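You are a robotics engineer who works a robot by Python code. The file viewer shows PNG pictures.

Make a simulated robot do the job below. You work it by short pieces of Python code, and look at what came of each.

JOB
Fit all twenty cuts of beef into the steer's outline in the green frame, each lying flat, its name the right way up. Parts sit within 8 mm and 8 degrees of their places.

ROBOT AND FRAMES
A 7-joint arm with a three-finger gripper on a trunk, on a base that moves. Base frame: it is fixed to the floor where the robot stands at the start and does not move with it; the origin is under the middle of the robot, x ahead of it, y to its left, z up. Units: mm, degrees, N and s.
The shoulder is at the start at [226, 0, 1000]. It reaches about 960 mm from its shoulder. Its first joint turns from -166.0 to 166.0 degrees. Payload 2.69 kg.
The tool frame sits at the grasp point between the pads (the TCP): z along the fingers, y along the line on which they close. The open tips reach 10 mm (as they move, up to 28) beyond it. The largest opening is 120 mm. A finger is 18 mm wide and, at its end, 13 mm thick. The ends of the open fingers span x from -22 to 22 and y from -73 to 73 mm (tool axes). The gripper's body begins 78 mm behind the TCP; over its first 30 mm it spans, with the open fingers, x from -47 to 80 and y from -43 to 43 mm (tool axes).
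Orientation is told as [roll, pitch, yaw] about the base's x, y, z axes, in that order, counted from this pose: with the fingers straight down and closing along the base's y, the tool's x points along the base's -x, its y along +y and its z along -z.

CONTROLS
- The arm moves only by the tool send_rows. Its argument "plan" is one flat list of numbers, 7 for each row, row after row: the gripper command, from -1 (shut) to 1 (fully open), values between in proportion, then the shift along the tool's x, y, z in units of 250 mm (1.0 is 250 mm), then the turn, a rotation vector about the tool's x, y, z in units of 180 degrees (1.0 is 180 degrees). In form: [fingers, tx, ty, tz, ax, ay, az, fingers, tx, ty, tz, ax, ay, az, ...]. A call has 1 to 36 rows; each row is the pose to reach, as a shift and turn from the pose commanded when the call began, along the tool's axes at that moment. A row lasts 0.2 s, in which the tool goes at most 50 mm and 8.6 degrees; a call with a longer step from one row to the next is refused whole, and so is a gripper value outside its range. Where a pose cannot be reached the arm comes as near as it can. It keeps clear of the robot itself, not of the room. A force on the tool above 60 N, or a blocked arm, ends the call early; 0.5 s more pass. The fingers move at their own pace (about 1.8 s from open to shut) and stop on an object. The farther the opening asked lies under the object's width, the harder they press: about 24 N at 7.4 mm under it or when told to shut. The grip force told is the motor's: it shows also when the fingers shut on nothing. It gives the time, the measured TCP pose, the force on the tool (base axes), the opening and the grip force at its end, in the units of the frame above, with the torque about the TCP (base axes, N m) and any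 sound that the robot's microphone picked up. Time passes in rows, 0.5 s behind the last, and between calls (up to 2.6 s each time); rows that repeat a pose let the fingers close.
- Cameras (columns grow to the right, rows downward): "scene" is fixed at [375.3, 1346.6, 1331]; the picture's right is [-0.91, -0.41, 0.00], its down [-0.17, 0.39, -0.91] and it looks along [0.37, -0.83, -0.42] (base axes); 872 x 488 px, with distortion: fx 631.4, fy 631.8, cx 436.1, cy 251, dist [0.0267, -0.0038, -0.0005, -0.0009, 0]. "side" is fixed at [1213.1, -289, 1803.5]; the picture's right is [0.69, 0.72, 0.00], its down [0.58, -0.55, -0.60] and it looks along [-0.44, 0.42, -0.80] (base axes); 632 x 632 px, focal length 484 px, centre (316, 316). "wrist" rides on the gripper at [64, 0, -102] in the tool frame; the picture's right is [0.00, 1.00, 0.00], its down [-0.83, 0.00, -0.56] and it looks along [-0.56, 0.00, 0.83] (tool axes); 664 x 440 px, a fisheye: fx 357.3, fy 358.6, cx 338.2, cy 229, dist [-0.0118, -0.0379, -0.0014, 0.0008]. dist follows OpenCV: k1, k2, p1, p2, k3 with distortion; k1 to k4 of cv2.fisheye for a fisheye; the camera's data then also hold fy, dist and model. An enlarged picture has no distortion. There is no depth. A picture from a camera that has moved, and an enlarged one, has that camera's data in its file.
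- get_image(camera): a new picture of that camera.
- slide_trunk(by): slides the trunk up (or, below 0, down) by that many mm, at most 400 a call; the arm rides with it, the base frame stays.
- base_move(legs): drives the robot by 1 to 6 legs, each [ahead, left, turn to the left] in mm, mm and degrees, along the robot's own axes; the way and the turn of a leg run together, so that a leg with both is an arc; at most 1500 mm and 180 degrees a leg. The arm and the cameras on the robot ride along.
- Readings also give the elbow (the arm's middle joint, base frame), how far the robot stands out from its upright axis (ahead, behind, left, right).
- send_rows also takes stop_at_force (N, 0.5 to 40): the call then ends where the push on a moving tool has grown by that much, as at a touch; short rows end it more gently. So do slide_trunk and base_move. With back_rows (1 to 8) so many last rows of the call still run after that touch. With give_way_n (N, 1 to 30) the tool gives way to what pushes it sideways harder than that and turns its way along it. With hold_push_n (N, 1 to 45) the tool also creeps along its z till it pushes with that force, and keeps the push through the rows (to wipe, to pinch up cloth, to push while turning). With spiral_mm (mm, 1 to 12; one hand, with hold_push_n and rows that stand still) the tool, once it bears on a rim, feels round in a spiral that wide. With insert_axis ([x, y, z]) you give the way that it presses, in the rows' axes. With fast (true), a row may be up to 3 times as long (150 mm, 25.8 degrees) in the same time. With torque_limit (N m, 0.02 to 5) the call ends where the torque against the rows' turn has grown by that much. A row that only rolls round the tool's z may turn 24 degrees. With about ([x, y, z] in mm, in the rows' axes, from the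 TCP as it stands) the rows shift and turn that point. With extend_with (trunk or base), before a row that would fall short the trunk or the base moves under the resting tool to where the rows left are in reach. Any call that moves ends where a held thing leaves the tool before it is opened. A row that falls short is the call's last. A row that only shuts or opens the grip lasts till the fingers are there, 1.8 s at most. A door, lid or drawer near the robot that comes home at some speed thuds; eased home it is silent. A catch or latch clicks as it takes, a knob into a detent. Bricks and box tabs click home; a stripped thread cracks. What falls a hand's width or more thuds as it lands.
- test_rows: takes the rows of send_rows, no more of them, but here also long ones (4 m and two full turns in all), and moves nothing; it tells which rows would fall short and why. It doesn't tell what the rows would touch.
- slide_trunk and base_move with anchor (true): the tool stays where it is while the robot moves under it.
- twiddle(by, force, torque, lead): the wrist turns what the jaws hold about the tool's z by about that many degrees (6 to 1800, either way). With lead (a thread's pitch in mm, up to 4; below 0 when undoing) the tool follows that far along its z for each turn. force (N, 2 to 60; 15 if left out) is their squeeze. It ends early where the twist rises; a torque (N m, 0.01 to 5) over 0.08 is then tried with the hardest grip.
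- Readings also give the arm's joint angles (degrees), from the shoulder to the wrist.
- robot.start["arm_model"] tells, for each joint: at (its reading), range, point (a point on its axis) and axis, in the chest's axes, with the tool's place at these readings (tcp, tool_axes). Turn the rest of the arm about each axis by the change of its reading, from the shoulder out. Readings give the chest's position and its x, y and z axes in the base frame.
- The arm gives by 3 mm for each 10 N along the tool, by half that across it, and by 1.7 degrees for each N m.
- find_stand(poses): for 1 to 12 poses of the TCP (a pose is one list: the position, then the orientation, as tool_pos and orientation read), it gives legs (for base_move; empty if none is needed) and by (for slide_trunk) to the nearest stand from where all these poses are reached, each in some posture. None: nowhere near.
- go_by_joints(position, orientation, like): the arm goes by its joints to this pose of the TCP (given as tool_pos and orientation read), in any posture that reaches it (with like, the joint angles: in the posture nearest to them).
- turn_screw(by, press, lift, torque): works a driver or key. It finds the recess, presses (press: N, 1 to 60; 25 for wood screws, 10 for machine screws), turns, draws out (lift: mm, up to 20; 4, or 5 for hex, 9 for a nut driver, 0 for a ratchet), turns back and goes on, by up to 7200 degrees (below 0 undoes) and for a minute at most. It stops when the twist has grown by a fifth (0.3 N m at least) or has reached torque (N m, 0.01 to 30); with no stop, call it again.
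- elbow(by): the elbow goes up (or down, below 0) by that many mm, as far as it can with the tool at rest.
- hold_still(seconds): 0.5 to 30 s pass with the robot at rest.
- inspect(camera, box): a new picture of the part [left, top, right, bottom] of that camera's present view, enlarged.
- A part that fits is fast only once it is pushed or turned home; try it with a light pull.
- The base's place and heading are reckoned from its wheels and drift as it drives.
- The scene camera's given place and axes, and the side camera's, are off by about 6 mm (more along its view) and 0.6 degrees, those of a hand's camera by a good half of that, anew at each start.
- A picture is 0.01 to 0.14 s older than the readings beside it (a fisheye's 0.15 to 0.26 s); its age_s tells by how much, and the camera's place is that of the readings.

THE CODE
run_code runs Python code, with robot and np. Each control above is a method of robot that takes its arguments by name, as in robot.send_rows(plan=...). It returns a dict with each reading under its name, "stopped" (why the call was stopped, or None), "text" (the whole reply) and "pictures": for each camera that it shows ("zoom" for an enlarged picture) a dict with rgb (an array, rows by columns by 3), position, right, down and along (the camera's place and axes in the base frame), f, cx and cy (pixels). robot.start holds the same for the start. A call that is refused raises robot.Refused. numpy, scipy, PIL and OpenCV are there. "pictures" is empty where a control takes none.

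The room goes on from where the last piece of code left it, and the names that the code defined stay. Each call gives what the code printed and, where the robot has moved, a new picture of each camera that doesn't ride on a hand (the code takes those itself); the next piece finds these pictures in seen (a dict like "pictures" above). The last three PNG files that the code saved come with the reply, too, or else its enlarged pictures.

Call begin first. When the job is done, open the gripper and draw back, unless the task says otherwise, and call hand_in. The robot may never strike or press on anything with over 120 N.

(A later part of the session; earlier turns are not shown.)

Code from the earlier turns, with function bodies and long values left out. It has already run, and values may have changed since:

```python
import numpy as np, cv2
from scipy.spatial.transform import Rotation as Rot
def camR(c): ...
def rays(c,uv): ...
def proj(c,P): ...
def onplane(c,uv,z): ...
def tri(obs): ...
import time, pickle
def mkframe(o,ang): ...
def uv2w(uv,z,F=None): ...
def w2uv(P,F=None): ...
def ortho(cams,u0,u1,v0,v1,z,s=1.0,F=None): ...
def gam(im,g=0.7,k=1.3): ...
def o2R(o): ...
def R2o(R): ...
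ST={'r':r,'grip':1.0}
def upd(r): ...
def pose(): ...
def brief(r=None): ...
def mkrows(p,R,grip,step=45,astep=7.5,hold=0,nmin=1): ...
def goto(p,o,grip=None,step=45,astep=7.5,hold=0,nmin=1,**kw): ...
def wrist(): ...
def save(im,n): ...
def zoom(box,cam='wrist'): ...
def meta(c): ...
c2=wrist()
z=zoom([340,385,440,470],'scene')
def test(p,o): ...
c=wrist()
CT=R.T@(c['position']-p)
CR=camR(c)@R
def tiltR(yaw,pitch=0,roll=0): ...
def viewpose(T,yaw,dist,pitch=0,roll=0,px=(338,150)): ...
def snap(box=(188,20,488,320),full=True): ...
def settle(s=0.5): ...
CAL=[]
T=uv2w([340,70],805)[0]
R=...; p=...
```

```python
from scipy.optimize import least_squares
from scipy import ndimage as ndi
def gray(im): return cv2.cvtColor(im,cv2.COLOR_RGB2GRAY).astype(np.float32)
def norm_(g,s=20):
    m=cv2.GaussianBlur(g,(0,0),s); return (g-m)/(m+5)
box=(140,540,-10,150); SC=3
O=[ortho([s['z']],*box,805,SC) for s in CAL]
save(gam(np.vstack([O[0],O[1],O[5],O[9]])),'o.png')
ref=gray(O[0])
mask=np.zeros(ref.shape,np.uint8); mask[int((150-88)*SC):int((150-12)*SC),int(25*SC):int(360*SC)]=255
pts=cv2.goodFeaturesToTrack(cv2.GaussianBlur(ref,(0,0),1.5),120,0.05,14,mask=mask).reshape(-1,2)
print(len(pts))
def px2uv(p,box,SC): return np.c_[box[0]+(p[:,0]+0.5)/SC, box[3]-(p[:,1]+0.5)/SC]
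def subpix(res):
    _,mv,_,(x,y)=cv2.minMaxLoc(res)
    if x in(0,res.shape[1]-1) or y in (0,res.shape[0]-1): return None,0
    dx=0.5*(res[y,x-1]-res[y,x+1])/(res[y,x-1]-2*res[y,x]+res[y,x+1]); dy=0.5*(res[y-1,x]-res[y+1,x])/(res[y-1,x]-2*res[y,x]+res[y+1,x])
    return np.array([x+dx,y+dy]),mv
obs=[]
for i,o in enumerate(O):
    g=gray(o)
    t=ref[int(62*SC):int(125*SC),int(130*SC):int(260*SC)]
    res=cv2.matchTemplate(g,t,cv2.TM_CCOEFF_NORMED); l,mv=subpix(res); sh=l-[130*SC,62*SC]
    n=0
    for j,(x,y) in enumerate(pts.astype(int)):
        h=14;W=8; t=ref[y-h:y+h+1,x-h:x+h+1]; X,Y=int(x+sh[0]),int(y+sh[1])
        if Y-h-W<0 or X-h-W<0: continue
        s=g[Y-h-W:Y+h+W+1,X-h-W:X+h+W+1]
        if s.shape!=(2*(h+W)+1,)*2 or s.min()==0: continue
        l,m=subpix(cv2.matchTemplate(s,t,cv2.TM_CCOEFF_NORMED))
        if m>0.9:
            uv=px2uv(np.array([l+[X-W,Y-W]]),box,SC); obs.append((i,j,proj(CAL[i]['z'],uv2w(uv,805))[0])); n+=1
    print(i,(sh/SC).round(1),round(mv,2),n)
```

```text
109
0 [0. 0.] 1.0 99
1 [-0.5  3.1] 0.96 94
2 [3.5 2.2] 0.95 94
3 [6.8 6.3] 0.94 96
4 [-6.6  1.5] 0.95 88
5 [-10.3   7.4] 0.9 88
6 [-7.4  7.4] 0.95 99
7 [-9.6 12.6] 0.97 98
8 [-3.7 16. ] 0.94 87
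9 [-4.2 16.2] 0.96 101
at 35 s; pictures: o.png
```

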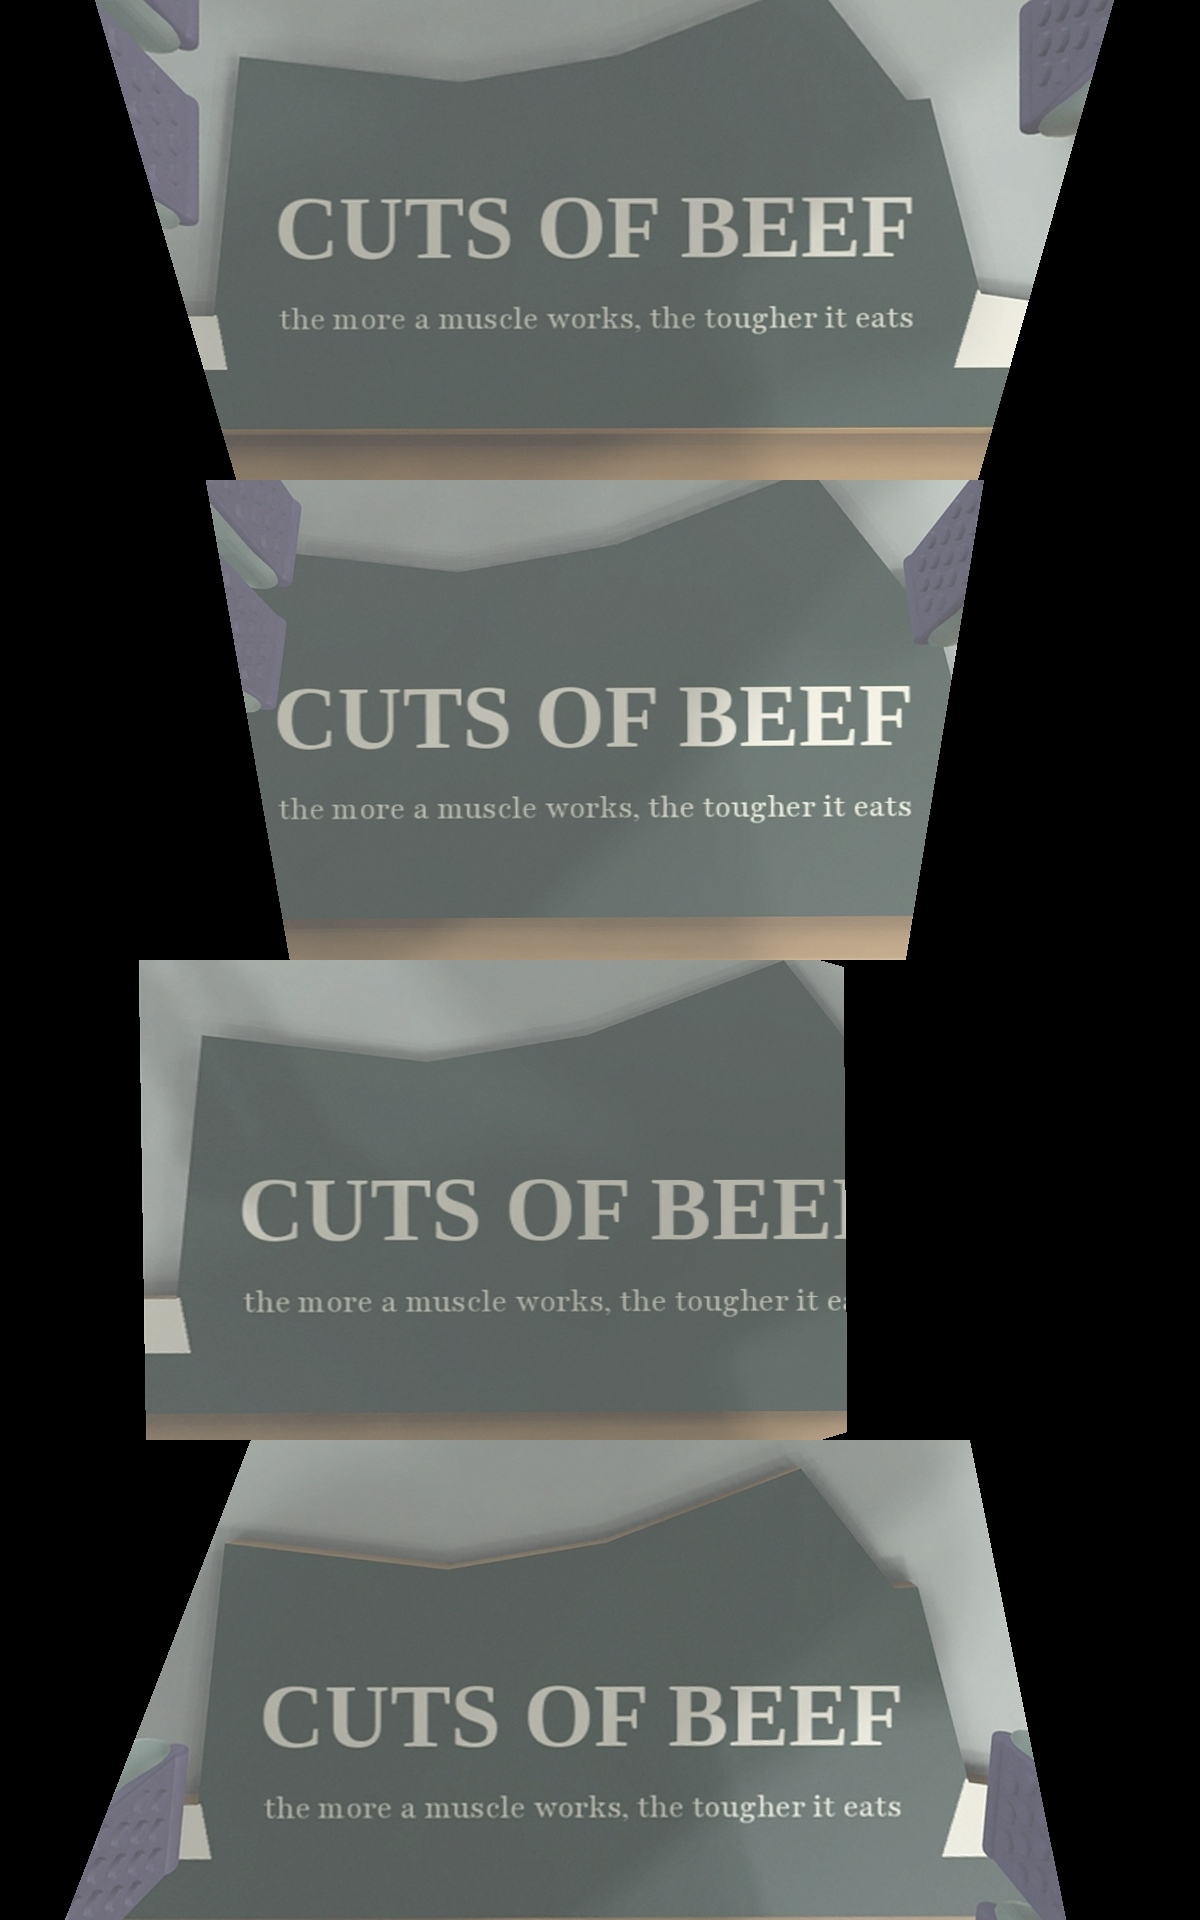

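```python
for s in CAL:
    c=s['z']; print((s['R'].T@(c['position']-s['p'])).round(2), Rot.from_matrix((camR(c)@s['R'])@CR.T).as_rotvec(degrees=True).round(2), c['f'],c['cx'],c['cy'])
CT=np.mean([s['R'].T@(s['z']['position']-s['p']) for s in CAL],0)
CR=Rot.from_matrix(np.array([camR(s['z'])@s['R'] for s in CAL])).mean().as_matrix()
def rv2m(v): return Rot.from_rotvec(np.array(v,float),degrees=True).as_matrix()
def mkcam(c,p,R,ct,cr):
    d=dict(c); d['position']=p+R@ct; M=cr@R.T; d['right'],d['down'],d['along']=M; return d
I=np.array([o[0] for o in obs]);J=np.array([o[1] for o in obs]);UV=np.array([o[2] for o in obs])
nv=len(CAL);npt=len(pts);P0=px2uv(pts,box,SC)
def unpack(x): return x[:3],x[3:6],x[6],x[7],x[8:8+6*nv].reshape(nv,6),x[8+6*nv:].reshape(npt,2)
def resid(x,usef=False):
    dt,dr,z,fs,dv,P=unpack(x); out=[]
    for i,s in enumerate(CAL):
        c=mkcam(s['z'],s['p']+dv[i,:3],rv2m(dv[i,3:])@s['R'],CT+dt,rv2m(dr)@CR); c['f']=c['f']*(1+fs)
        k=I==i; out.append(((proj(c,uv2w(P[J[k]],z))-UV[k])/0.25).ravel())
    out+= [(dv[:,:3]/0.8).ravel(),(dv[:,3:]/0.12).ravel(),dt/5,dr/1,[fs/(0.02 if usef else 1e-5)],(P-P0).ravel()/100]
    return np.concatenate(out)
x0=np.r_[np.zeros(6),805,0,np.zeros(6*nv),P0.ravel()]
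for usef in (True,False):
    sol=least_squares(resid,x0,loss='soft_l1',args=(usef,),x_scale='jac',max_nfev=40)
    dt,dr,z,fs,dv,P=unpack(sol.x); rr=resid(sol.x,usef)[:2*len(obs)]*0.25
    cov=np.linalg.inv(sol.jac.T@sol.jac); sd=np.sqrt(np.diag(cov))
    print('dt',dt.round(2),'dr',dr.round(2),'z',z,'fs',fs,'rms',rr.std(),'sd',sd[:8].round(3)); print(dv.round(2))
```

```text
[  63.56   -0.17 -102.28] [ 0.1  -0.   -0.03] 633.5 332.4 474.2
[  64.32   -0.26 -103.79] [ 0.18 -0.08  0.16] 633.5 332.4 474.2
[  64.23   -0.82 -102.28] [ 0.26 -0.04 -0.03] 633.5 332.4 474.2
[  62.72   -0.24 -102.21] [0.14 0.03 0.01] 633.5 332.4 474.2
[  64.35   -0.72 -102.57] [ 0.21 -0.12 -0.12] 633.5 332.4 474.2
[  64.      0.82 -103.52] [0.3  0.02 0.02] 633.5 332.4 474.2
[  63.58    0.2  -101.48] [ 0.16  0.13 -0.06] 633.5 332.4 474.2
[  63.91   -1.47 -102.21] [ 0.07  0.01 -0.01] 633.5 332.4 474.2
[  64.21    0.16 -103.81] [ 0.07 -0.1  -0.12] 633.5 332.4 474.2
[  64.26   -0.84 -102.71] [ 0.1  -0.08 -0.12] 633.5 332.4 474.2
dt [ 6.72  0.02 -7.42] dr [-0.15 -0.29  0.03] z 814.3314345869293 fs 0.0010580143170095984 rms 0.049330900019531006 sd [8.530e-01 7.090e-01 3.470e+00 4.900e-02 2.280e-01 3.650e-01 3.018e+00
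 1.000e-03]
[[-0.3   0.5   0.26  0.04  0.01  0.01]
 [ 0.12  0.46  0.86  0.05  0.    0.07]
 [-0.62 -0.85 -0.25 -0.08 -0.05  0.  ]
 [ 0.18 -0.46 -0.51  0.03  0.04 -0.02]
 [-0.12 -0.28 -0.11  0.03 -0.    0.03]
 [-0.94  0.33  0.27  0.1   0.    0.01]
 [ 0.6   0.5  -0.28  0.03 -0.04 -0.14]
 [ 0.64 -0.12 -0.3  -0.   -0.05 -0.01]
 [ 0.12 -0.53  0.61 -0.02 -0.09  0.02]
 [ 0.16  0.26 -0.25  0.   -0.05 -0.01]]
dt [ 6.47 -0.03 -6.54] dr [-0.16 -0.3   0.04] z 813.61481101063 fs 1.279023166113311e-07 rms 0.04979492412748482 sd [0.853 0.72  3.526 0.049 0.23  0.369 3.111 0.   ]
[[-0.32  0.51  0.18  0.05 -0.    0.02]
 [ 0.27  0.52  0.83  0.06  0.    0.07]
 [-0.63 -0.79 -0.24 -0.06 -0.05  0.01]
 [ 0.23 -0.4  -0.5   0.05  0.04 -0.02]
 [-0.18 -0.35 -0.09  0.03 -0.01  0.02]
 [-0.91  0.2   0.31  0.09 -0.01  0.01]
 [ 0.59  0.56 -0.32  0.03 -0.05 -0.14]
 [ 0.76 -0.2  -0.31 -0.01 -0.05 -0.01]
 [ 0.31 -0.56  0.59 -0.01 -0.08  0.02]
 [ 0.3   0.21 -0.34  0.01 -0.05 -0.01]]
at 35 s; pictures: none, as the robot has not moved
```

```python
CT0,CR0=CT.copy(),CR.copy()
HT=CT0+np.array([6.5,0,-3.0]); HR=rv2m([-0.16,-0.3,0.04])@CR0; ZF=810.2
CMD={'p':pose()[0],'R':pose()[1]}
def resync(): CMD['p'],CMD['R']=pose()
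def mkrows(p,R,grip,step=45,astep=7.5,hold=0,nmin=1):
    p0,Rc=CMD['p'],CMD['R']; d=Rc.T@(np.array(p,float)-p0); rv=Rot.from_matrix(Rc.T@R).as_rotvec(degrees=True)
    n=max(nmin,int(np.ceil(np.linalg.norm(d)/step)),int(np.ceil(np.linalg.norm(rv)/astep)))
    fr=[(i+1)/n for i in range(n)]
    if n>=3:
        w=np.r_[0.35,0.7,np.ones(n-1),0.7,0.35]; fr=list(np.cumsum(w)/w.sum())
    fr+= [1.0]*hold
    return [[grip,*(d*f/250),*(rv*f/180)] for f in fr]
def sendrows(rows,**kw):
    r=upd(robot.send_rows(plan=[float(x) for row in rows for x in row],**kw))
    l=np.array(rows[-1]); CMD['p']=CMD['p']+CMD['R']@(l[1:4]*250); CMD['R']=CMD['R']@rv2m(l[4:7]*180)
    if r['stopped']: print('STOPPED',r['stopped']); resync()
    elif 'short' in r['text']: print('SHORT',r['text']); resync()
    return r
def goto(p,o,grip=None,step=45,astep=7.5,hold=0,nmin=1,**kw):
    if grip is None: grip=ST['grip']
    ST['grip']=grip
    R=o2R(o) if np.ndim(o)==1 else o
    for it in range(6):
        rows=mkrows(p,R,grip,step,astep,hold,nmin)
        r=sendrows(rows[:36],**kw)
        if r['stopped'] or len(rows)<=36: break
    return r
def cmderr():
    p,R=pose(); return (p-CMD['p']).round(1), Rot.from_matrix(R@CMD['R'].T).as_rotvec(degrees=True).round(2)
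def snap(box=(188,20,488,320),full=True):
    out={}
    out['z']=zoom(box)
    if full: out['w']=wrist()
    p,R=pose(); c=out['z']
    R2=camR(c).T@CR0; R2=Rot.from_matrix(R2).as_matrix(); p2=c['position']-R2@CT0
    out['p']=(p+p2)/2; out['R']=Rot.from_matrix(np.array([R,R2])).mean().as_matrix()
    out['q']=ST['r']['joint angles']; out['cp'],out['cR']=CMD['p'].copy(),CMD['R'].copy()
    return out
def cam(s,k='z'): return mkcam(s[k],s['p'],s['R'],HT,HR)
def viewpose(T,yaw,dist,pitch=0,roll=0,px=(338,150)):
    R=tiltR(yaw,pitch,roll)
    d=np.array([(px[0]-338)/357,(px[1]-229)/357,1]); d/=np.linalg.norm(d)
    dw=R@(HR.T@d); cm=np.array(T)-dw*dist
    return cm-R@HT,R
FS=[]
def survey(lst,store):
    for (u,v,dy,dist,pit) in lst:
        p,R=viewpose(uv2w([u,v],ZF)[0],13.8+dy,dist,pit)
        t=test(p,R)
        if 'every row' not in t: print('skip',u,v,dy,t); continue
        goto(p,R,hold=2); settle()
        print(u,v,dy,*cmderr(),ST['r']['joint angles'],ST['r']['elbow'][2])
        store.append(snap())
survey([(480,90,175,250,0),(500,230,175,250,0),(370,240,175,250,0),(230,240,175,250,0),(100,250,175,250,0),(170,100,175,250,0),(150,110,90,250,0),(110,250,90,250,0),(300,200,90,330,0),(500,230,90,250,0),(480,90,90,250,0),(480,90,0,250,0),(500,230,0,250,0),(370,240,0,250,0),(230,240,0,250,0),(100,250,0,250,0),(150,120,0,250,0),(110,250,-80,250,0),(300,230,-80,300,0),(500,220,-80,250,0)],FS)
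im=ortho([cam(s) for s in FS],-20,620,-20,380,ZF,2.5); save(gam(im),'o.png')
```

```text
480 90 175 [ 1.5 -1.  -0.9] [-0.2  -0.03 -0.1 ] [98.7, 103.1, -65.5, 128.1, 115.6, -100.4, -140.8] 1092.1
500 230 175 [-0.5 -0.   1.5] [-0.2  -0.03 -0.1 ] [79.0, 105.6, -75.7, 103.8, 108.6, -99.7, -147.1] 1103.5
370 240 175 [-1.2 -0.3  0.7] [-0.2  -0.03 -0.1 ] [67.1, 109.0, -76.4, 109.6, 112.5, -95.8, -129.4] 1123.8
230 240 175 [-1.8 -0.3 -0.9] [-0.2  -0.03 -0.1 ] [48.7, 109.4, -77.1, 109.6, 112.6, -95.1, -111.3] 1123.7
100 250 175 [-0.1 -1.4  0.5] [-0.2  -0.03 -0.1 ] [28.6, 111.7, -82.2, 99.8, 112.7, -93.6, -102.0] 1136.3
170 100 175 [-0.9 -0.3 -1.3] [-0.2  -0.03 -0.1 ] [46.5, 108.6, -66.9, 130.4, 119.1, -94.5, -86.5] 1126.1
150 110 90 [ 0.7 -1.2 -1.1] [-0.27 -0.17  0.2 ] [46.7, 108.7, -66.0, 131.6, 119.8, -94.5, -0.7] 1128.0
110 250 90 [ 1.4 -0.7 -1.7] [-0.27 -0.17  0.2 ] [33.6, 107.5, -77.2, 106.0, 110.3, -97.1, -15.2] 1117.7
300 200 90 [-0.6  0.3  0.3] [-0.27 -0.17  0.2 ] [68.0, 108.0, -61.5, 113.6, 118.9, -107.2, -36.2] 1127.2
500 230 90 [-0.4 -2.1  0.8] [-0.27 -0.17  0.2 ] [82.7, 103.8, -74.1, 105.2, 107.6, -101.2, -64.5] 1095.0
480 90 90 [-1.  -0.4 -0.5] [-0.27 -0.17  0.2 ] [104.3, 103.8, -65.8, 129.3, 116.0, -99.1, -60.8] 1101.7
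480 90 0 [ 0.6 -1.  -0.3] [-0.07 -0.12  0.1 ] [110.2, 110.8, -65.5, 133.5, 121.5, -92.1, 27.9] 1140.3
500 230 0 [-0.3 -0.6 -0.9] [-0.07 -0.12  0.1 ] [86.6, 110.2, -76.8, 111.0, 113.4, -94.3, 27.1] 1133.0
370 240 0 [-1.2 -0.9  2. ] [-0.07 -0.12  0.1 ] [72.9, 110.0, -74.2, 117.1, 114.8, -94.1, 47.4] 1134.7
230 240 0 [-2.6 -1.1 -0.9] [-0.07 -0.12  0.1 ] [52.4, 108.7, -73.5, 117.5, 114.0, -95.2, 68.3] 1123.2
100 250 0 [-1.1  1.  -0. ] [-0.07 -0.12  0.1 ] [30.3, 109.3, -77.7, 107.5, 112.0, -95.3, 79.7] 1124.4
150 120 0 [-0.2 -0.5 -0.9] [-0.07 -0.12  0.1 ] [43.2, 109.0, -66.2, 132.1, 119.8, -93.8, 93.4] 1131.7
110 250 -80 [-1.2 -2.  -0.7] [-0.28 -0.34  0.1 ] [28.2, 111.1, -80.5, 103.8, 112.5, -93.9, 157.5] 1138.9
300 230 -80 [-1.2 -0.6  0.1] [-0.28 -0.34  0.2 ] [55.6, 109.4, -67.2, 113.5, 117.1, -101.9, 144.0] 1131.8
500 220 -80 [-0.9 -0.5  1.1] [-0.28 -0.34  0.2 ] [82.8, 104.3, -72.9, 112.3, 109.6, -99.8, 112.7] 1100.7
at 88 s; pictures: scene, side, o.png
```

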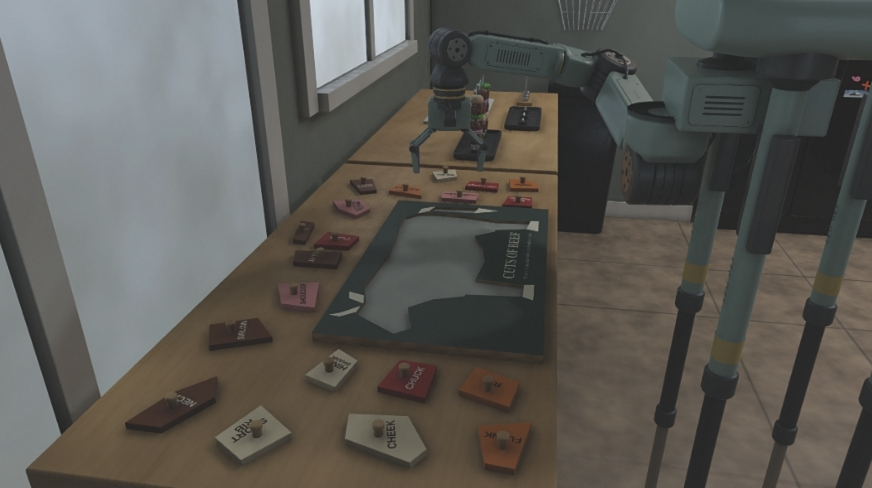

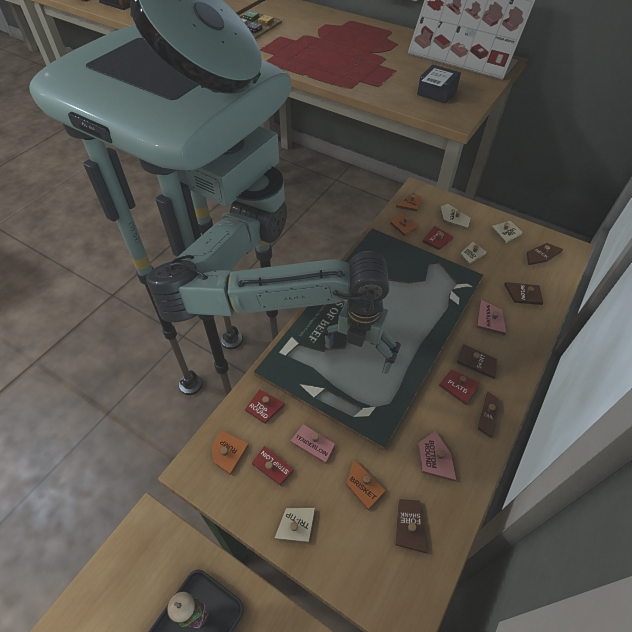

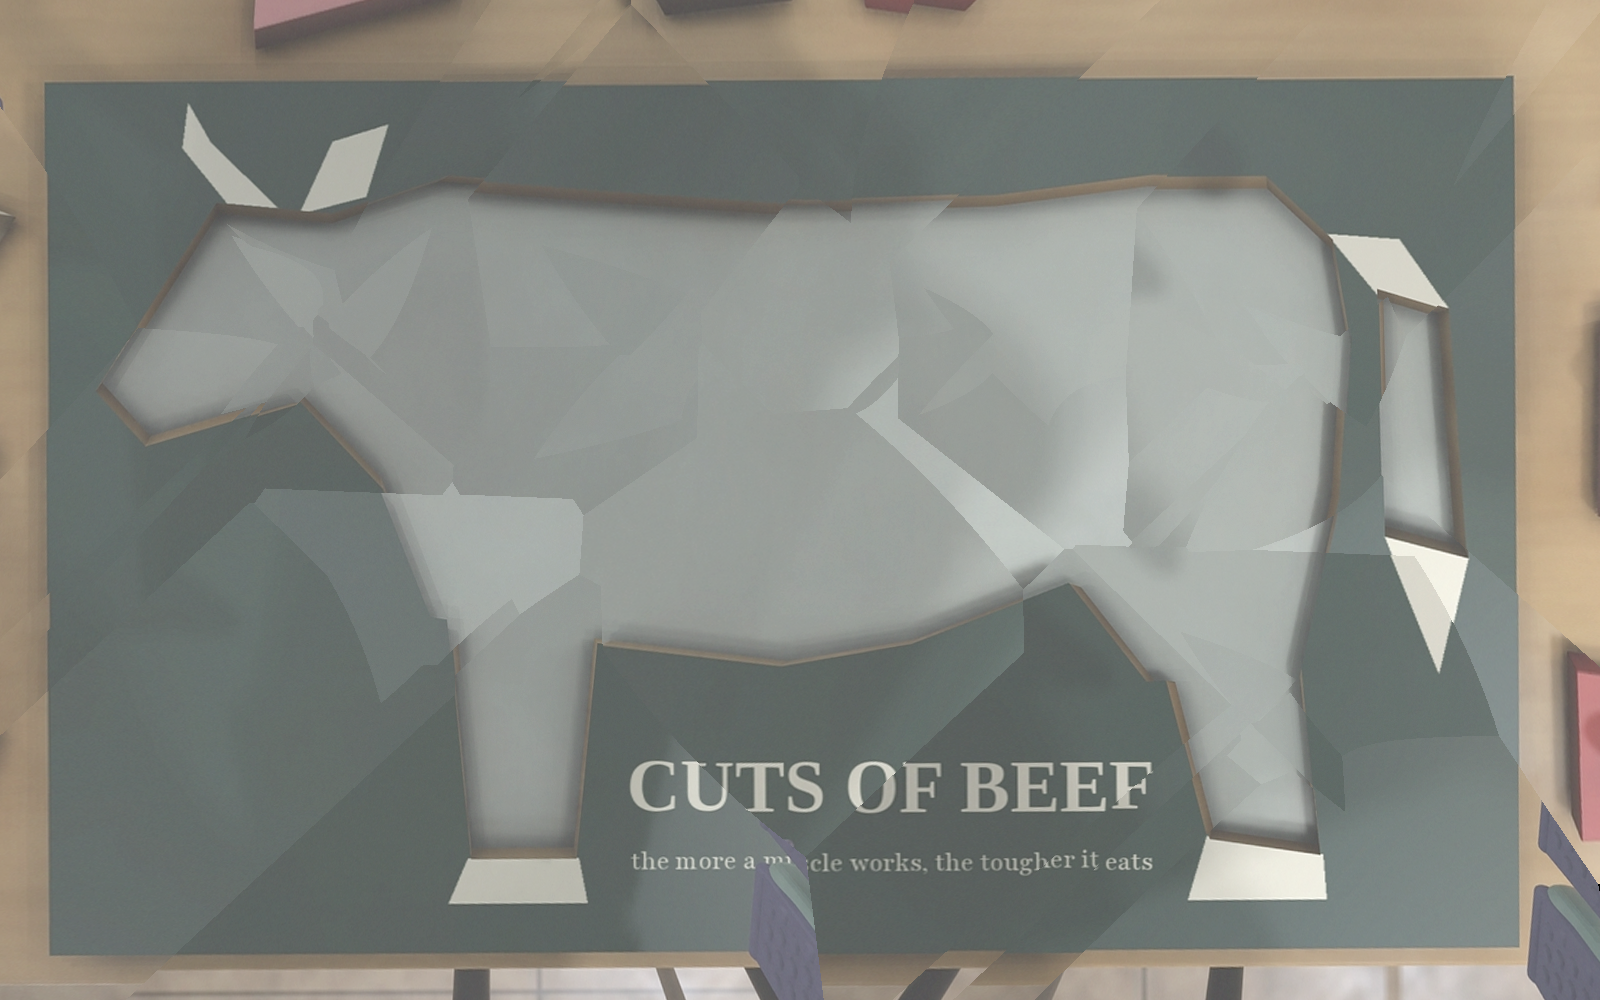

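```python
def pp(l): return px2uv(np.array(l,float),(-20,620,-20,380),2.5)
OUT=pp([(444,176),(790,202),(990,194),(1160,175),(1268,177),(1330,234),(1349,340),(1339,505),(1300,672),(1323,855),(1208,838),(1168,682),(1147,681),(1070,586),(915,643),(780,666),(598,644),(580,858),(470,858),(447,620),(432,618),(385,492),(302,402),(147,446),(98,387),(216,204),(330,212)])
TAILH=pp([(1378,290),(1448,308),(1468,557),(1385,537)])
RECT=pp([(45,83),(50,955),(1520,946),(1513,76)])
V=np.vstack([OUT,TAILH,RECT,pp([(588,903),(448,904),(1327,899),(1188,900),(188,103),(182,149),(226,204),(277,208),(210,143),(301,211),(333,141),(389,124),(367,197),(1400,239),(1439,673)])])
n=len(OUT); E=[(i,(i+1)%n) for i in range(n)]+[(27+i,27+(i+1)%4) for i in range(4)]+[(31+i,31+(i+1)%4) for i in range(4)]
NE_OUT=31
E+=[(17,35),(35,36),(36,18),(9,37),(37,38),(38,10),(39,40),(40,41),(42,43),(43,39),(45,44),(46,45),(47,46),(48,5),(28,48),(5,27),(49,29),(30,49)]
E=np.array(E)
# convention: material whose top is seen lies on the LEFT of A->B
E[35:41]=E[35:41]
def fingermask(polys):
    m=np.zeros((440,664),np.uint8)
    for p in polys: cv2.fillPoly(m,[np.array(p,np.int32)],1)
    return m
M_OPEN=fingermask([[(155,185),(192,183),(200,232),(150,310),(205,370),(60,380),(72,260),(110,245)],[(495,152),(530,160),(580,215),(618,230),(600,380),(470,380),(495,335),(468,260),(468,215),(482,205)],[(0,372),(664,372),(664,440),(0,440)]])
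WC={k:v for k,v in wrist().items() if k!='rgb'}
def visible(c,P,mask):
    p=proj(c,P);h,w=c['rgb'].shape[:2]
    ok=(p[:,0]>3)&(p[:,0]<w-4)&(p[:,1]>3)&(p[:,1]<h-4)&(((P-c['position'])@c['along'])>10)
    if mask is not None:
        d=dict(WC); d.update({k:c[k] for k in ('position','right','down','along')})
        q=proj(d,P); ok&=(np.hypot(q[:,0]-338,q[:,1]-229)<345)
        x=np.clip(q[:,0].round().astype(int),0,663);y=np.clip(q[:,1].round().astype(int),0,439); ok&=mask[y,x]==0
    return ok
def profiles(c,P,N,T,W,ds=0.1,tw=1.0):
    s=np.arange(-W,W+1e-6,ds); t=np.linspace(-tw,tw,5)
    Q=P[:,None,None,:]+s[None,:,None,None]*N[:,None,None,:]+t[None,None,:,None]*T[:,None,None,:]
    p=proj(c,Q.reshape(-1,3)).astype(np.float32).reshape(len(P),-1,2)
    if '_f' not in c: c['_f']=c['rgb'].astype(np.float32)
    v=cv2.remap(c['_f'],p[...,0],p[...,1],cv2.INTER_CUBIC,borderMode=cv2.BORDER_REPLICATE).reshape(len(P),len(s),5,3).mean(2)
    return s,v
def edgesamples(A,B,sp=4,end=2.5):
    L=np.linalg.norm(B-A); n=max(1,int((L-2*end)/sp)+1)
    f=(end+(L-2*end)*(np.arange(n)+0.5)/n)/L
    T=(B-A)/L; N=np.array([T[1],-T[0],0.])
    return A+f[:,None]*(B-A),np.tile(N,(n,1)),np.tile(T,(n,1))
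def firstedge(s,v,thr=0.35,minabs=8,sig=1.5,near=False):
    g=np.linalg.norm(ndi.gaussian_filter1d(v,sig,axis=1,order=1,mode='nearest'),axis=2)/(s[1]-s[0])
    out=np.full(len(v),np.nan); st=np.zeros(len(v))
    for i,x in enumerate(g):
        pk=np.where((x[1:-1]>x[:-2])&(x[1:-1]>=x[2:])&(x[1:-1]>max(minabs,thr*x.max())))[0]+1
        if len(pk):
            k=pk[np.argmin(abs(s[pk]))] if near else pk[0]
            out[i]=s[k]+(s[1]-s[0])*0.5*(x[k-1]-x[k+1])/(x[k-1]-2*x[k]+x[k+1]); st[i]=x[k]
    return out,st
def measure(c,V3,E,W,mask,sp=4,**kw):
    Ps,Ns,Ts,Es=[],[],[],[]
    for e,(a,b) in enumerate(E):
        P,N,T=edgesamples(V3[a],V3[b],sp); Ps.append(P);Ns.append(N);Ts.append(T);Es+=[e]*len(P)
    P,N,T,Es=np.vstack(Ps),np.vstack(Ns),np.vstack(Ts),np.array(Es)
    ok=visible(c,P+N*W,mask)&visible(c,P-N*W,mask); P,N,T,Es=P[ok],N[ok],T[ok],Es[ok]
    if not len(P): return np.zeros(0,int),np.zeros((0,3)),np.zeros(0)
    s,v=profiles(c,P,N,T,W); o,st=firstedge(s,v,**kw); k=~np.isnan(o)
    Q=P[k]+N[k]*o[k,None]; d=(Q-c['position'])@camR(c).T
    return Es[k],d/np.linalg.norm(d,axis=1)[:,None],o[k]
def linedist(Q,A,B):
    T=B-A; T=T/np.linalg.norm(T,axis=1)[:,None]; return (Q[:,0]-A[:,0])*T[:,1]-(Q[:,1]-A[:,1])*T[:,0]
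def backp(pos,M,d,z):
    w=d@M; return pos+w*((z-pos[2])/w[:,2])[:,None]
from scipy.sparse import lil_matrix
VIEWS=FS+CAL; nv=len(VIEWS); nV=len(V)
X=np.r_[np.zeros(6),ZF,np.zeros(6*nv),V.ravel()]
def unp(x): return x[:3],x[3:6],x[6],x[7:7+6*nv].reshape(nv,6),x[7+6*nv:].reshape(nV,2)
def camx(x,i,k='z'):
    dt,dr,z,dv,Vv=unp(x); s=VIEWS[i]
    return mkcam(s[k],s['p']+dv[i,:3],rv2m(dv[i,3:])@s['R'],HT+dt,rv2m(dr)@HR)
def res2(x,M):
    dt,dr,z,dv,Vv=unp(x); V3=uv2w(Vv,z); out=[]
    for i,(es,d,_) in enumerate(M):
        c=camx(x,i); Q=backp(c['position'],camR(c),d,z); out.append(linedist(Q,V3[E[es,0]],V3[E[es,1]])/0.15)
    out+=[(dv[:,:3]/0.6).ravel(),(dv[:,3:]/0.1).ravel(),dt/3,dr/1,(Vv-V).ravel()/5]
    return np.concatenate(out)
t0=time.time()
for W in (4,2.5,1.5):
    dt,dr,z,dv,Vv=unp(X); M=[measure(camx(X,i),uv2w(Vv,z),E,W,M_OPEN) for i in range(nv)]
    sol=least_squares(res2,X,args=(M,),loss='soft_l1' if W>2 else 'cauchy',x_scale='jac',max_nfev=15); X=sol.x
    N_=sum(len(m[0]) for m in M); rr=res2(X,M)[:N_]*0.15
    dt,dr,z,dv,Vv=unp(X); print(W,N_,np.median(abs(rr)),np.mean(abs(rr)>0.4),dt.round(2),dr.round(2),z,time.time()-t0)
print(dv.round(2)); print(Vv.round(1))
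```

```text
4 6105 0.05336620386308689 0.06502866502866503 [-0.12 -0.04  0.14] [ 0.    0.01 -0.02] 810.3433497217884 16.50533652305603
2.5 6128 0.02468483227401297 0.031657963446475194 [-0.28 -0.03  0.32] [ 0.01  0.02 -0.07] 810.5591863676032 36.97217893600464
1.5 6157 0.022046885875029787 0.034107519896053276 [-0.61  0.09 -2.67] [-0.    0.08 -0.14] 814.0599077530666 64.22303891181946
[[-0.3   0.33  0.18  0.03  0.   -0.03]
 [-0.55  0.14 -0.54  0.01 -0.01  0.03]
 [ 0.3  -0.09  0.23 -0.02 -0.04  0.  ]
 [-0.07  0.45  0.11  0.02 -0.05  0.04]
 [-0.24 -0.31  0.33  0.03 -0.01  0.  ]
 [ 0.32 -0.42 -0.22 -0.    0.01  0.  ]
 [ 0.11  0.36  0.01  0.04  0.04 -0.05]
 [-0.73 -0.35  1.13  0.02  0.02  0.03]
 [ 0.18 -0.3   0.07  0.11  0.03  0.01]
 [-0.32  0.37  0.28 -0.02  0.06  0.01]
 [ 0.41  0.12 -0.32  0.05 -0.01  0.04]
 [-0.46  0.01  0.43  0.   -0.01  0.02]
 [ 0.19  0.14 -0.3   0.02  0.02 -0.05]
 [ 0.22 -0.2  -0.92  0.04  0.01  0.04]
 [ 0.81  0.01  0.76 -0.03  0.    0.05]
 [-0.32  0.32 -0.49 -0.02 -0.03  0.04]
 [ 0.03 -0.44  0.6  -0.03  0.01 -0.03]
 [ 0.3   0.43 -0.21  0.06 -0.01 -0.01]
 [-0.49 -0.02  0.22  0.03  0.05 -0.09]
 [-0.22 -0.44 -0.39  0.02  0.03 -0.04]
 [-0.33  0.65 -0.08  0.03 -0.   -0.  ]
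 [ 0.04  0.58  0.91  0.03 -0.01  0.04]
 [-0.72 -0.78 -0.15 -0.05 -0.07 -0.  ]
 [ 0.26 -0.41 -0.71  0.02  0.02 -0.03]
 [-0.34 -0.4   0.11  0.02 -0.01  0.  ]
 [-0.98  0.05  0.5   0.09 -0.01  0.  ]
 [ 0.42  0.35 -0.53  0.03 -0.07 -0.15]
 [ 0.76 -0.34 -0.26 -0.02 -0.03 -0.02]
 [ 0.45 -0.65  0.73 -0.03 -0.03  0.01]
 [ 0.15  0.09 -0.54 -0.01 -0.07 -0.01]]
[[160.1 309.4]
 [300.6 298.9]
 [379.1 301.4]
 [440.6 309.2]
 [486.8 309.3]
 [513.2 284.2]
 [520.1 244.5]
 [515.8 181.2]
 [500.5 112.4]
 [507.3  37.7]
 [463.1  44.2]
 [446.7 107.4]
 [438.  108.8]
 [408.  147.3]
 [344.1 122.9]
 [292.  114. ]
 [219.1 122.6]
 [210.5  36.9]
 [168.5  36.8]
 [159.5 132.4]
 [152.9 133.3]
 [132.9 184. ]
 [ 99.9 219. ]
 [ 38.4 201.3]
 [ 18.4 223.3]
 [ 66.8 298.5]
 [104.1 294.9]
 [530.7 264.3]
 [559.6 255.6]
 [566.3 156.5]
 [533.2 165.2]
 [ -1.5 346.4]
 [ -0.7  -1. ]
 [586.4   0.6]
 [585.5 347.9]
 [215.5  19.3]
 [158.8  19.1]
 [510.3  20.1]
 [453.8  19.9]
 [ 55.6 338.1]
 [ 53.2 320.1]
 [ 70.8 298.3]
 [ 90.9 296.5]
 [ 64.6 322.2]
 [100.4 295.5]
 [112.8 322.5]
 [135.1 329.4]
 [126.3 301.2]
 [539.2 284.8]
 [555.4 109.8]]
at 88 s; pictures: none, as the robot has not moved
```

```python
dt,dr,z,dv,Vv=unp(X); V3=uv2w(Vv,z)
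allr={}
for i,(es,d,_) in enumerate(M):
    c=camx(X,i); Q=backp(c['position'],camR(c),d,z); r_=linedist(Q,V3[E[es,0]],V3[E[es,1]])
    for e,a,q in zip(es,r_,Q): allr.setdefault(e,[]).append((a,np.linalg.norm(q-V3[E[e,0]])/np.linalg.norm(V3[E[e,1]]-V3[E[e,0]])))
for e in sorted(allr):
    a=np.array(allr[e]); print(e,E[e],len(a),round(np.mean(abs(a[:,0])>0.3),2),[round(float(np.median(a[(a[:,1]>=k/5)&(a[:,1]<(k+1)/5),0])),2) if ((a[:,1]>=k/5)&(a[:,1]<(k+1)/5)).any() else None for k in range(5)])
im=gam(ortho([camx(X,i) for i in range(20)],-20,620,-20,380,z,2.5))
def draw(im,uv,box,SC,col=(255,0,0),closed=True,th=1):
    p=np.c_[(uv[:,0]-box[0])*SC-0.5,(box[3]-uv[:,1])*SC-0.5]
    cv2.polylines(im,[(p*16).round().astype(np.int32)],closed,col,th,cv2.LINE_AA,4)
for a,b in E: draw(im,Vv[[a,b]],(-20,620,-20,380),2.5)
save(im,'o.png')
```

```text
0 [0 1] 167 0.13 [-0.05, 0.04, 0.08, 0.02, -0.06]
1 [1 2] 109 0.07 [0.05, -0.01, 0.0, 0.01, 0.01]
2 [2 3] 105 0.0 [0.0, -0.0, 0.0, 0.0, -0.01]
3 [3 4] 76 0.0 [0.0, 0.0, -0.02, -0.0, -0.0]
4 [4 5] 40 0.08 [-0.0, 0.01, 0.02, 0.0, -0.01]
5 [5 6] 54 0.11 [-0.59, -0.03, -0.02, 0.01, 0.02]
6 [6 7] 99 0.16 [0.02, -0.0, -0.02, 0.01, 0.03]
7 [7 8] 126 0.14 [0.01, 0.0, -0.0, 0.01, -0.01]
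8 [8 9] 119 0.03 [-0.0, 0.01, -0.01, -0.03, 0.05]
9 [ 9 10] 44 0.0 [0.01, -0.0, -0.01, -0.01, -0.02]
10 [10 11] 169 0.0 [0.02, 0.0, 0.0, -0.0, -0.01]
11 [11 12] 12 0.08 [None, None, 0.0, None, None]
12 [12 13] 198 0.01 [0.01, -0.0, 0.0, -0.0, -0.0]
13 [13 14] 277 0.0 [0.0, -0.0, -0.0, -0.0, 0.0]
14 [14 15] 193 0.0 [0.01, -0.0, -0.0, 0.0, -0.0]
15 [15 16] 272 0.0 [-0.0, 0.0, -0.01, -0.0, -0.0]
16 [16 17] 246 0.0 [-0.01, 0.0, 0.0, 0.0, 0.01]
17 [17 18] 51 0.0 [-0.02, -0.01, -0.0, -0.01, -0.0]
18 [18 19] 136 0.01 [0.01, 0.0, 0.0, -0.01, -0.02]
19 [19 20] 6 0.0 [None, None, 0.0, None, None]
20 [20 21] 126 0.0 [0.0, 0.0, -0.01, -0.0, 0.0]
21 [21 22] 92 0.0 [-0.01, 0.0, 0.01, 0.01, 0.0]
22 [22 23] 101 0.0 [0.0, -0.0, 0.0, 0.01, 0.02]
23 [23 24] 35 0.0 [0.02, 0.0, 0.04, -0.01, -0.01]
24 [24 25] 116 0.1 [-0.01, 0.01, -0.0, 0.01, -0.0]
25 [25 26] 51 0.18 [-0.02, 0.0, 0.0, 0.03, -0.91]
26 [26  0] 76 0.47 [-0.01, -0.0, 1.27, 0.81, -0.09]
27 [27 28] 37 0.0 [-0.03, -0.02, 0.0, 0.0, 0.03]
28 [28 29] 135 0.07 [0.0, -0.01, -0.01, 0.01, 0.02]
29 [29 30] 58 0.0 [-0.01, -0.0, -0.0, 0.0, 0.01]
30 [30 27] 149 0.0 [0.0, 0.01, 0.0, -0.01, 0.0]
31 [31 32] 238 0.02 [0.0, -0.0, -0.0, -0.03, 0.05]
32 [32 33] 852 0.0 [-0.0, 0.0, -0.0, -0.0, 0.01]
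33 [33 34] 334 0.0 [-0.0, -0.0, 0.0, -0.0, 0.0]
34 [34 31] 575 0.0 [0.0, 0.0, -0.0, -0.01, 0.01]
35 [17 35] 30 0.47 [None, -0.66, -0.11, 0.2, None]
36 [35 36] 50 0.0 [-0.0, 0.0, -0.0, 0.0, 0.0]
37 [36 18] 16 0.5 [None, 0.25, -0.26, -0.78, None]
38 [ 9 37] 16 0.5 [None, -0.8, -0.26, 0.14, None]
39 [37 38] 57 0.0 [-0.0, -0.0, 0.0, -0.0, -0.0]
40 [38 10] 36 0.53 [0.28, 0.03, -0.3, -0.77, -1.04]
41 [39 40] 16 0.0 [None, 0.01, -0.01, 0.0, None]
42 [40 41] 30 0.0 [-0.01, -0.01, 0.01, -0.01, 0.01]
43 [42 43] 42 0.0 [-0.04, 0.04, 0.01, -0.03, 0.03]
44 [43 39] 20 0.0 [None, -0.02, -0.0, -0.0, None]
45 [45 44] 37 0.0 [0.05, -0.03, 0.01, -0.02, 0.03]
46 [46 45] 29 0.0 [-0.0, -0.0, 0.01, -0.01, 0.0]
47 [47 46] 38 0.0 [0.0, -0.02, 0.0, -0.03, 0.03]
48 [48  5] 26 0.69 [-0.28, -0.01, 0.49, 1.02, 1.4]
49 [28 48] 38 0.0 [-0.02, 0.0, 0.02, -0.01, -0.0]
50 [ 5 27] 34 1.0 [0.66, 0.79, 0.94, 1.15, 1.27]
51 [49 29] 70 0.0 [-0.03, -0.0, 0.02, 0.0, 0.01]
52 [30 49] 98 0.0 [0.03, 0.02, 0.01, -0.02, 0.01]
at 88 s; pictures: o.png
```

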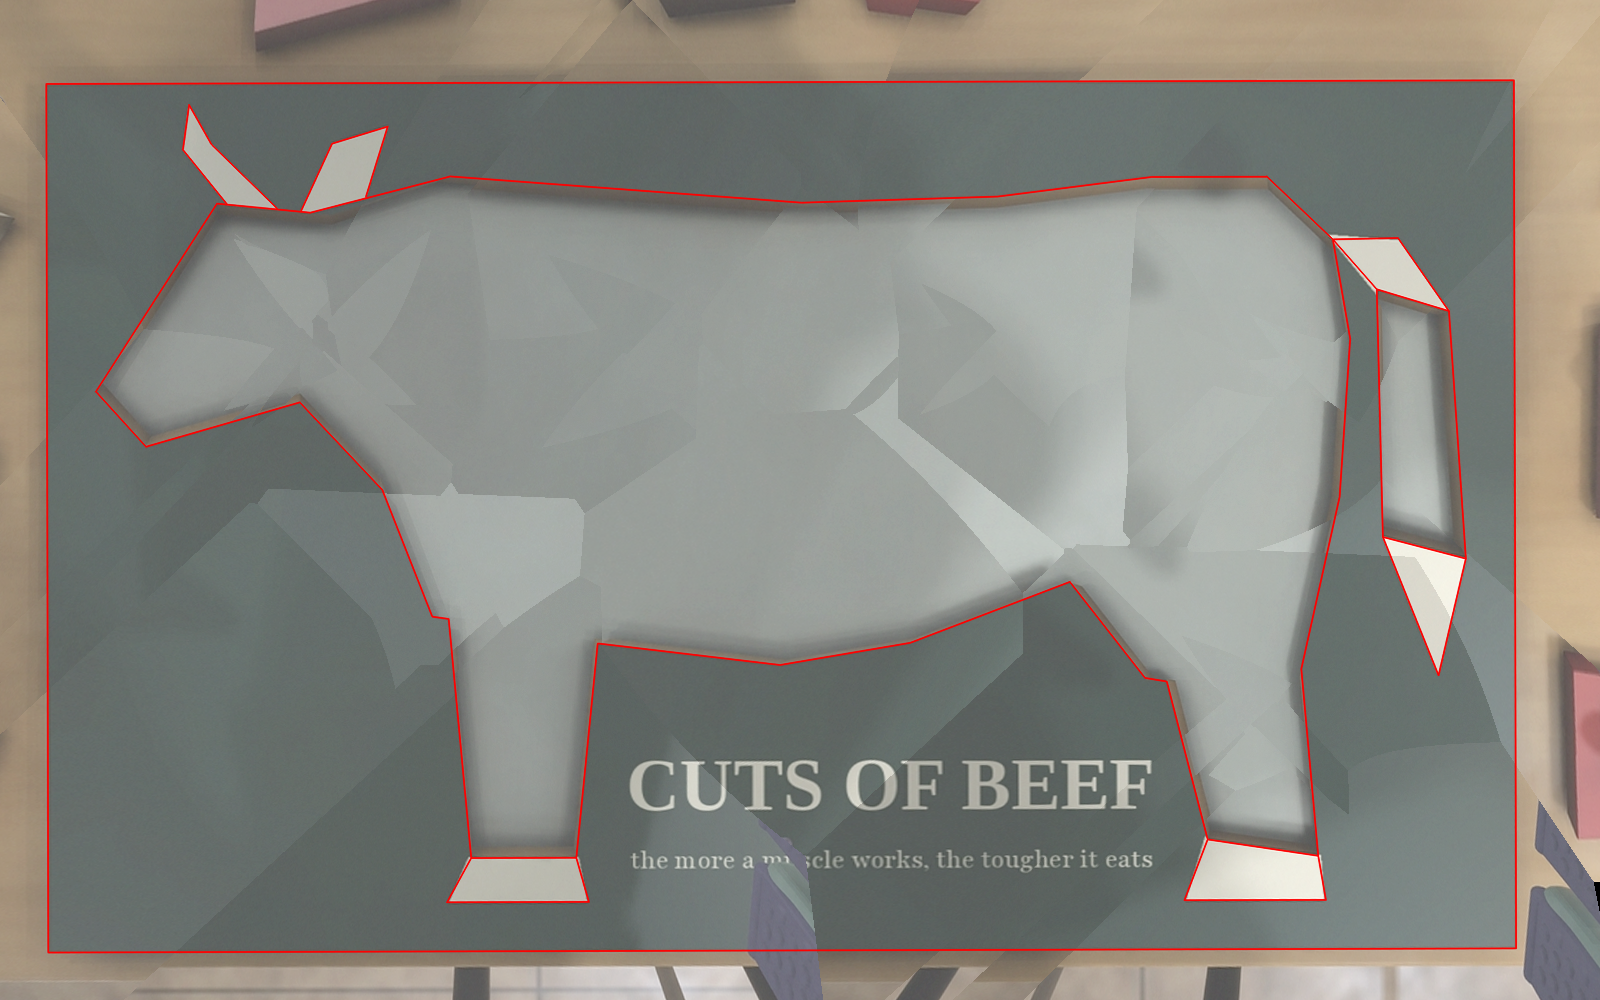

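```python
bx=(50,230,270,335)
ims=[]
for i in (4,15,7):
    im=gam(ortho([camx(X,i)],*bx,z,8))
    ims.append(im)
save(np.vstack(ims),'o.png')
```

```text
at 88 s; pictures: o.png
```

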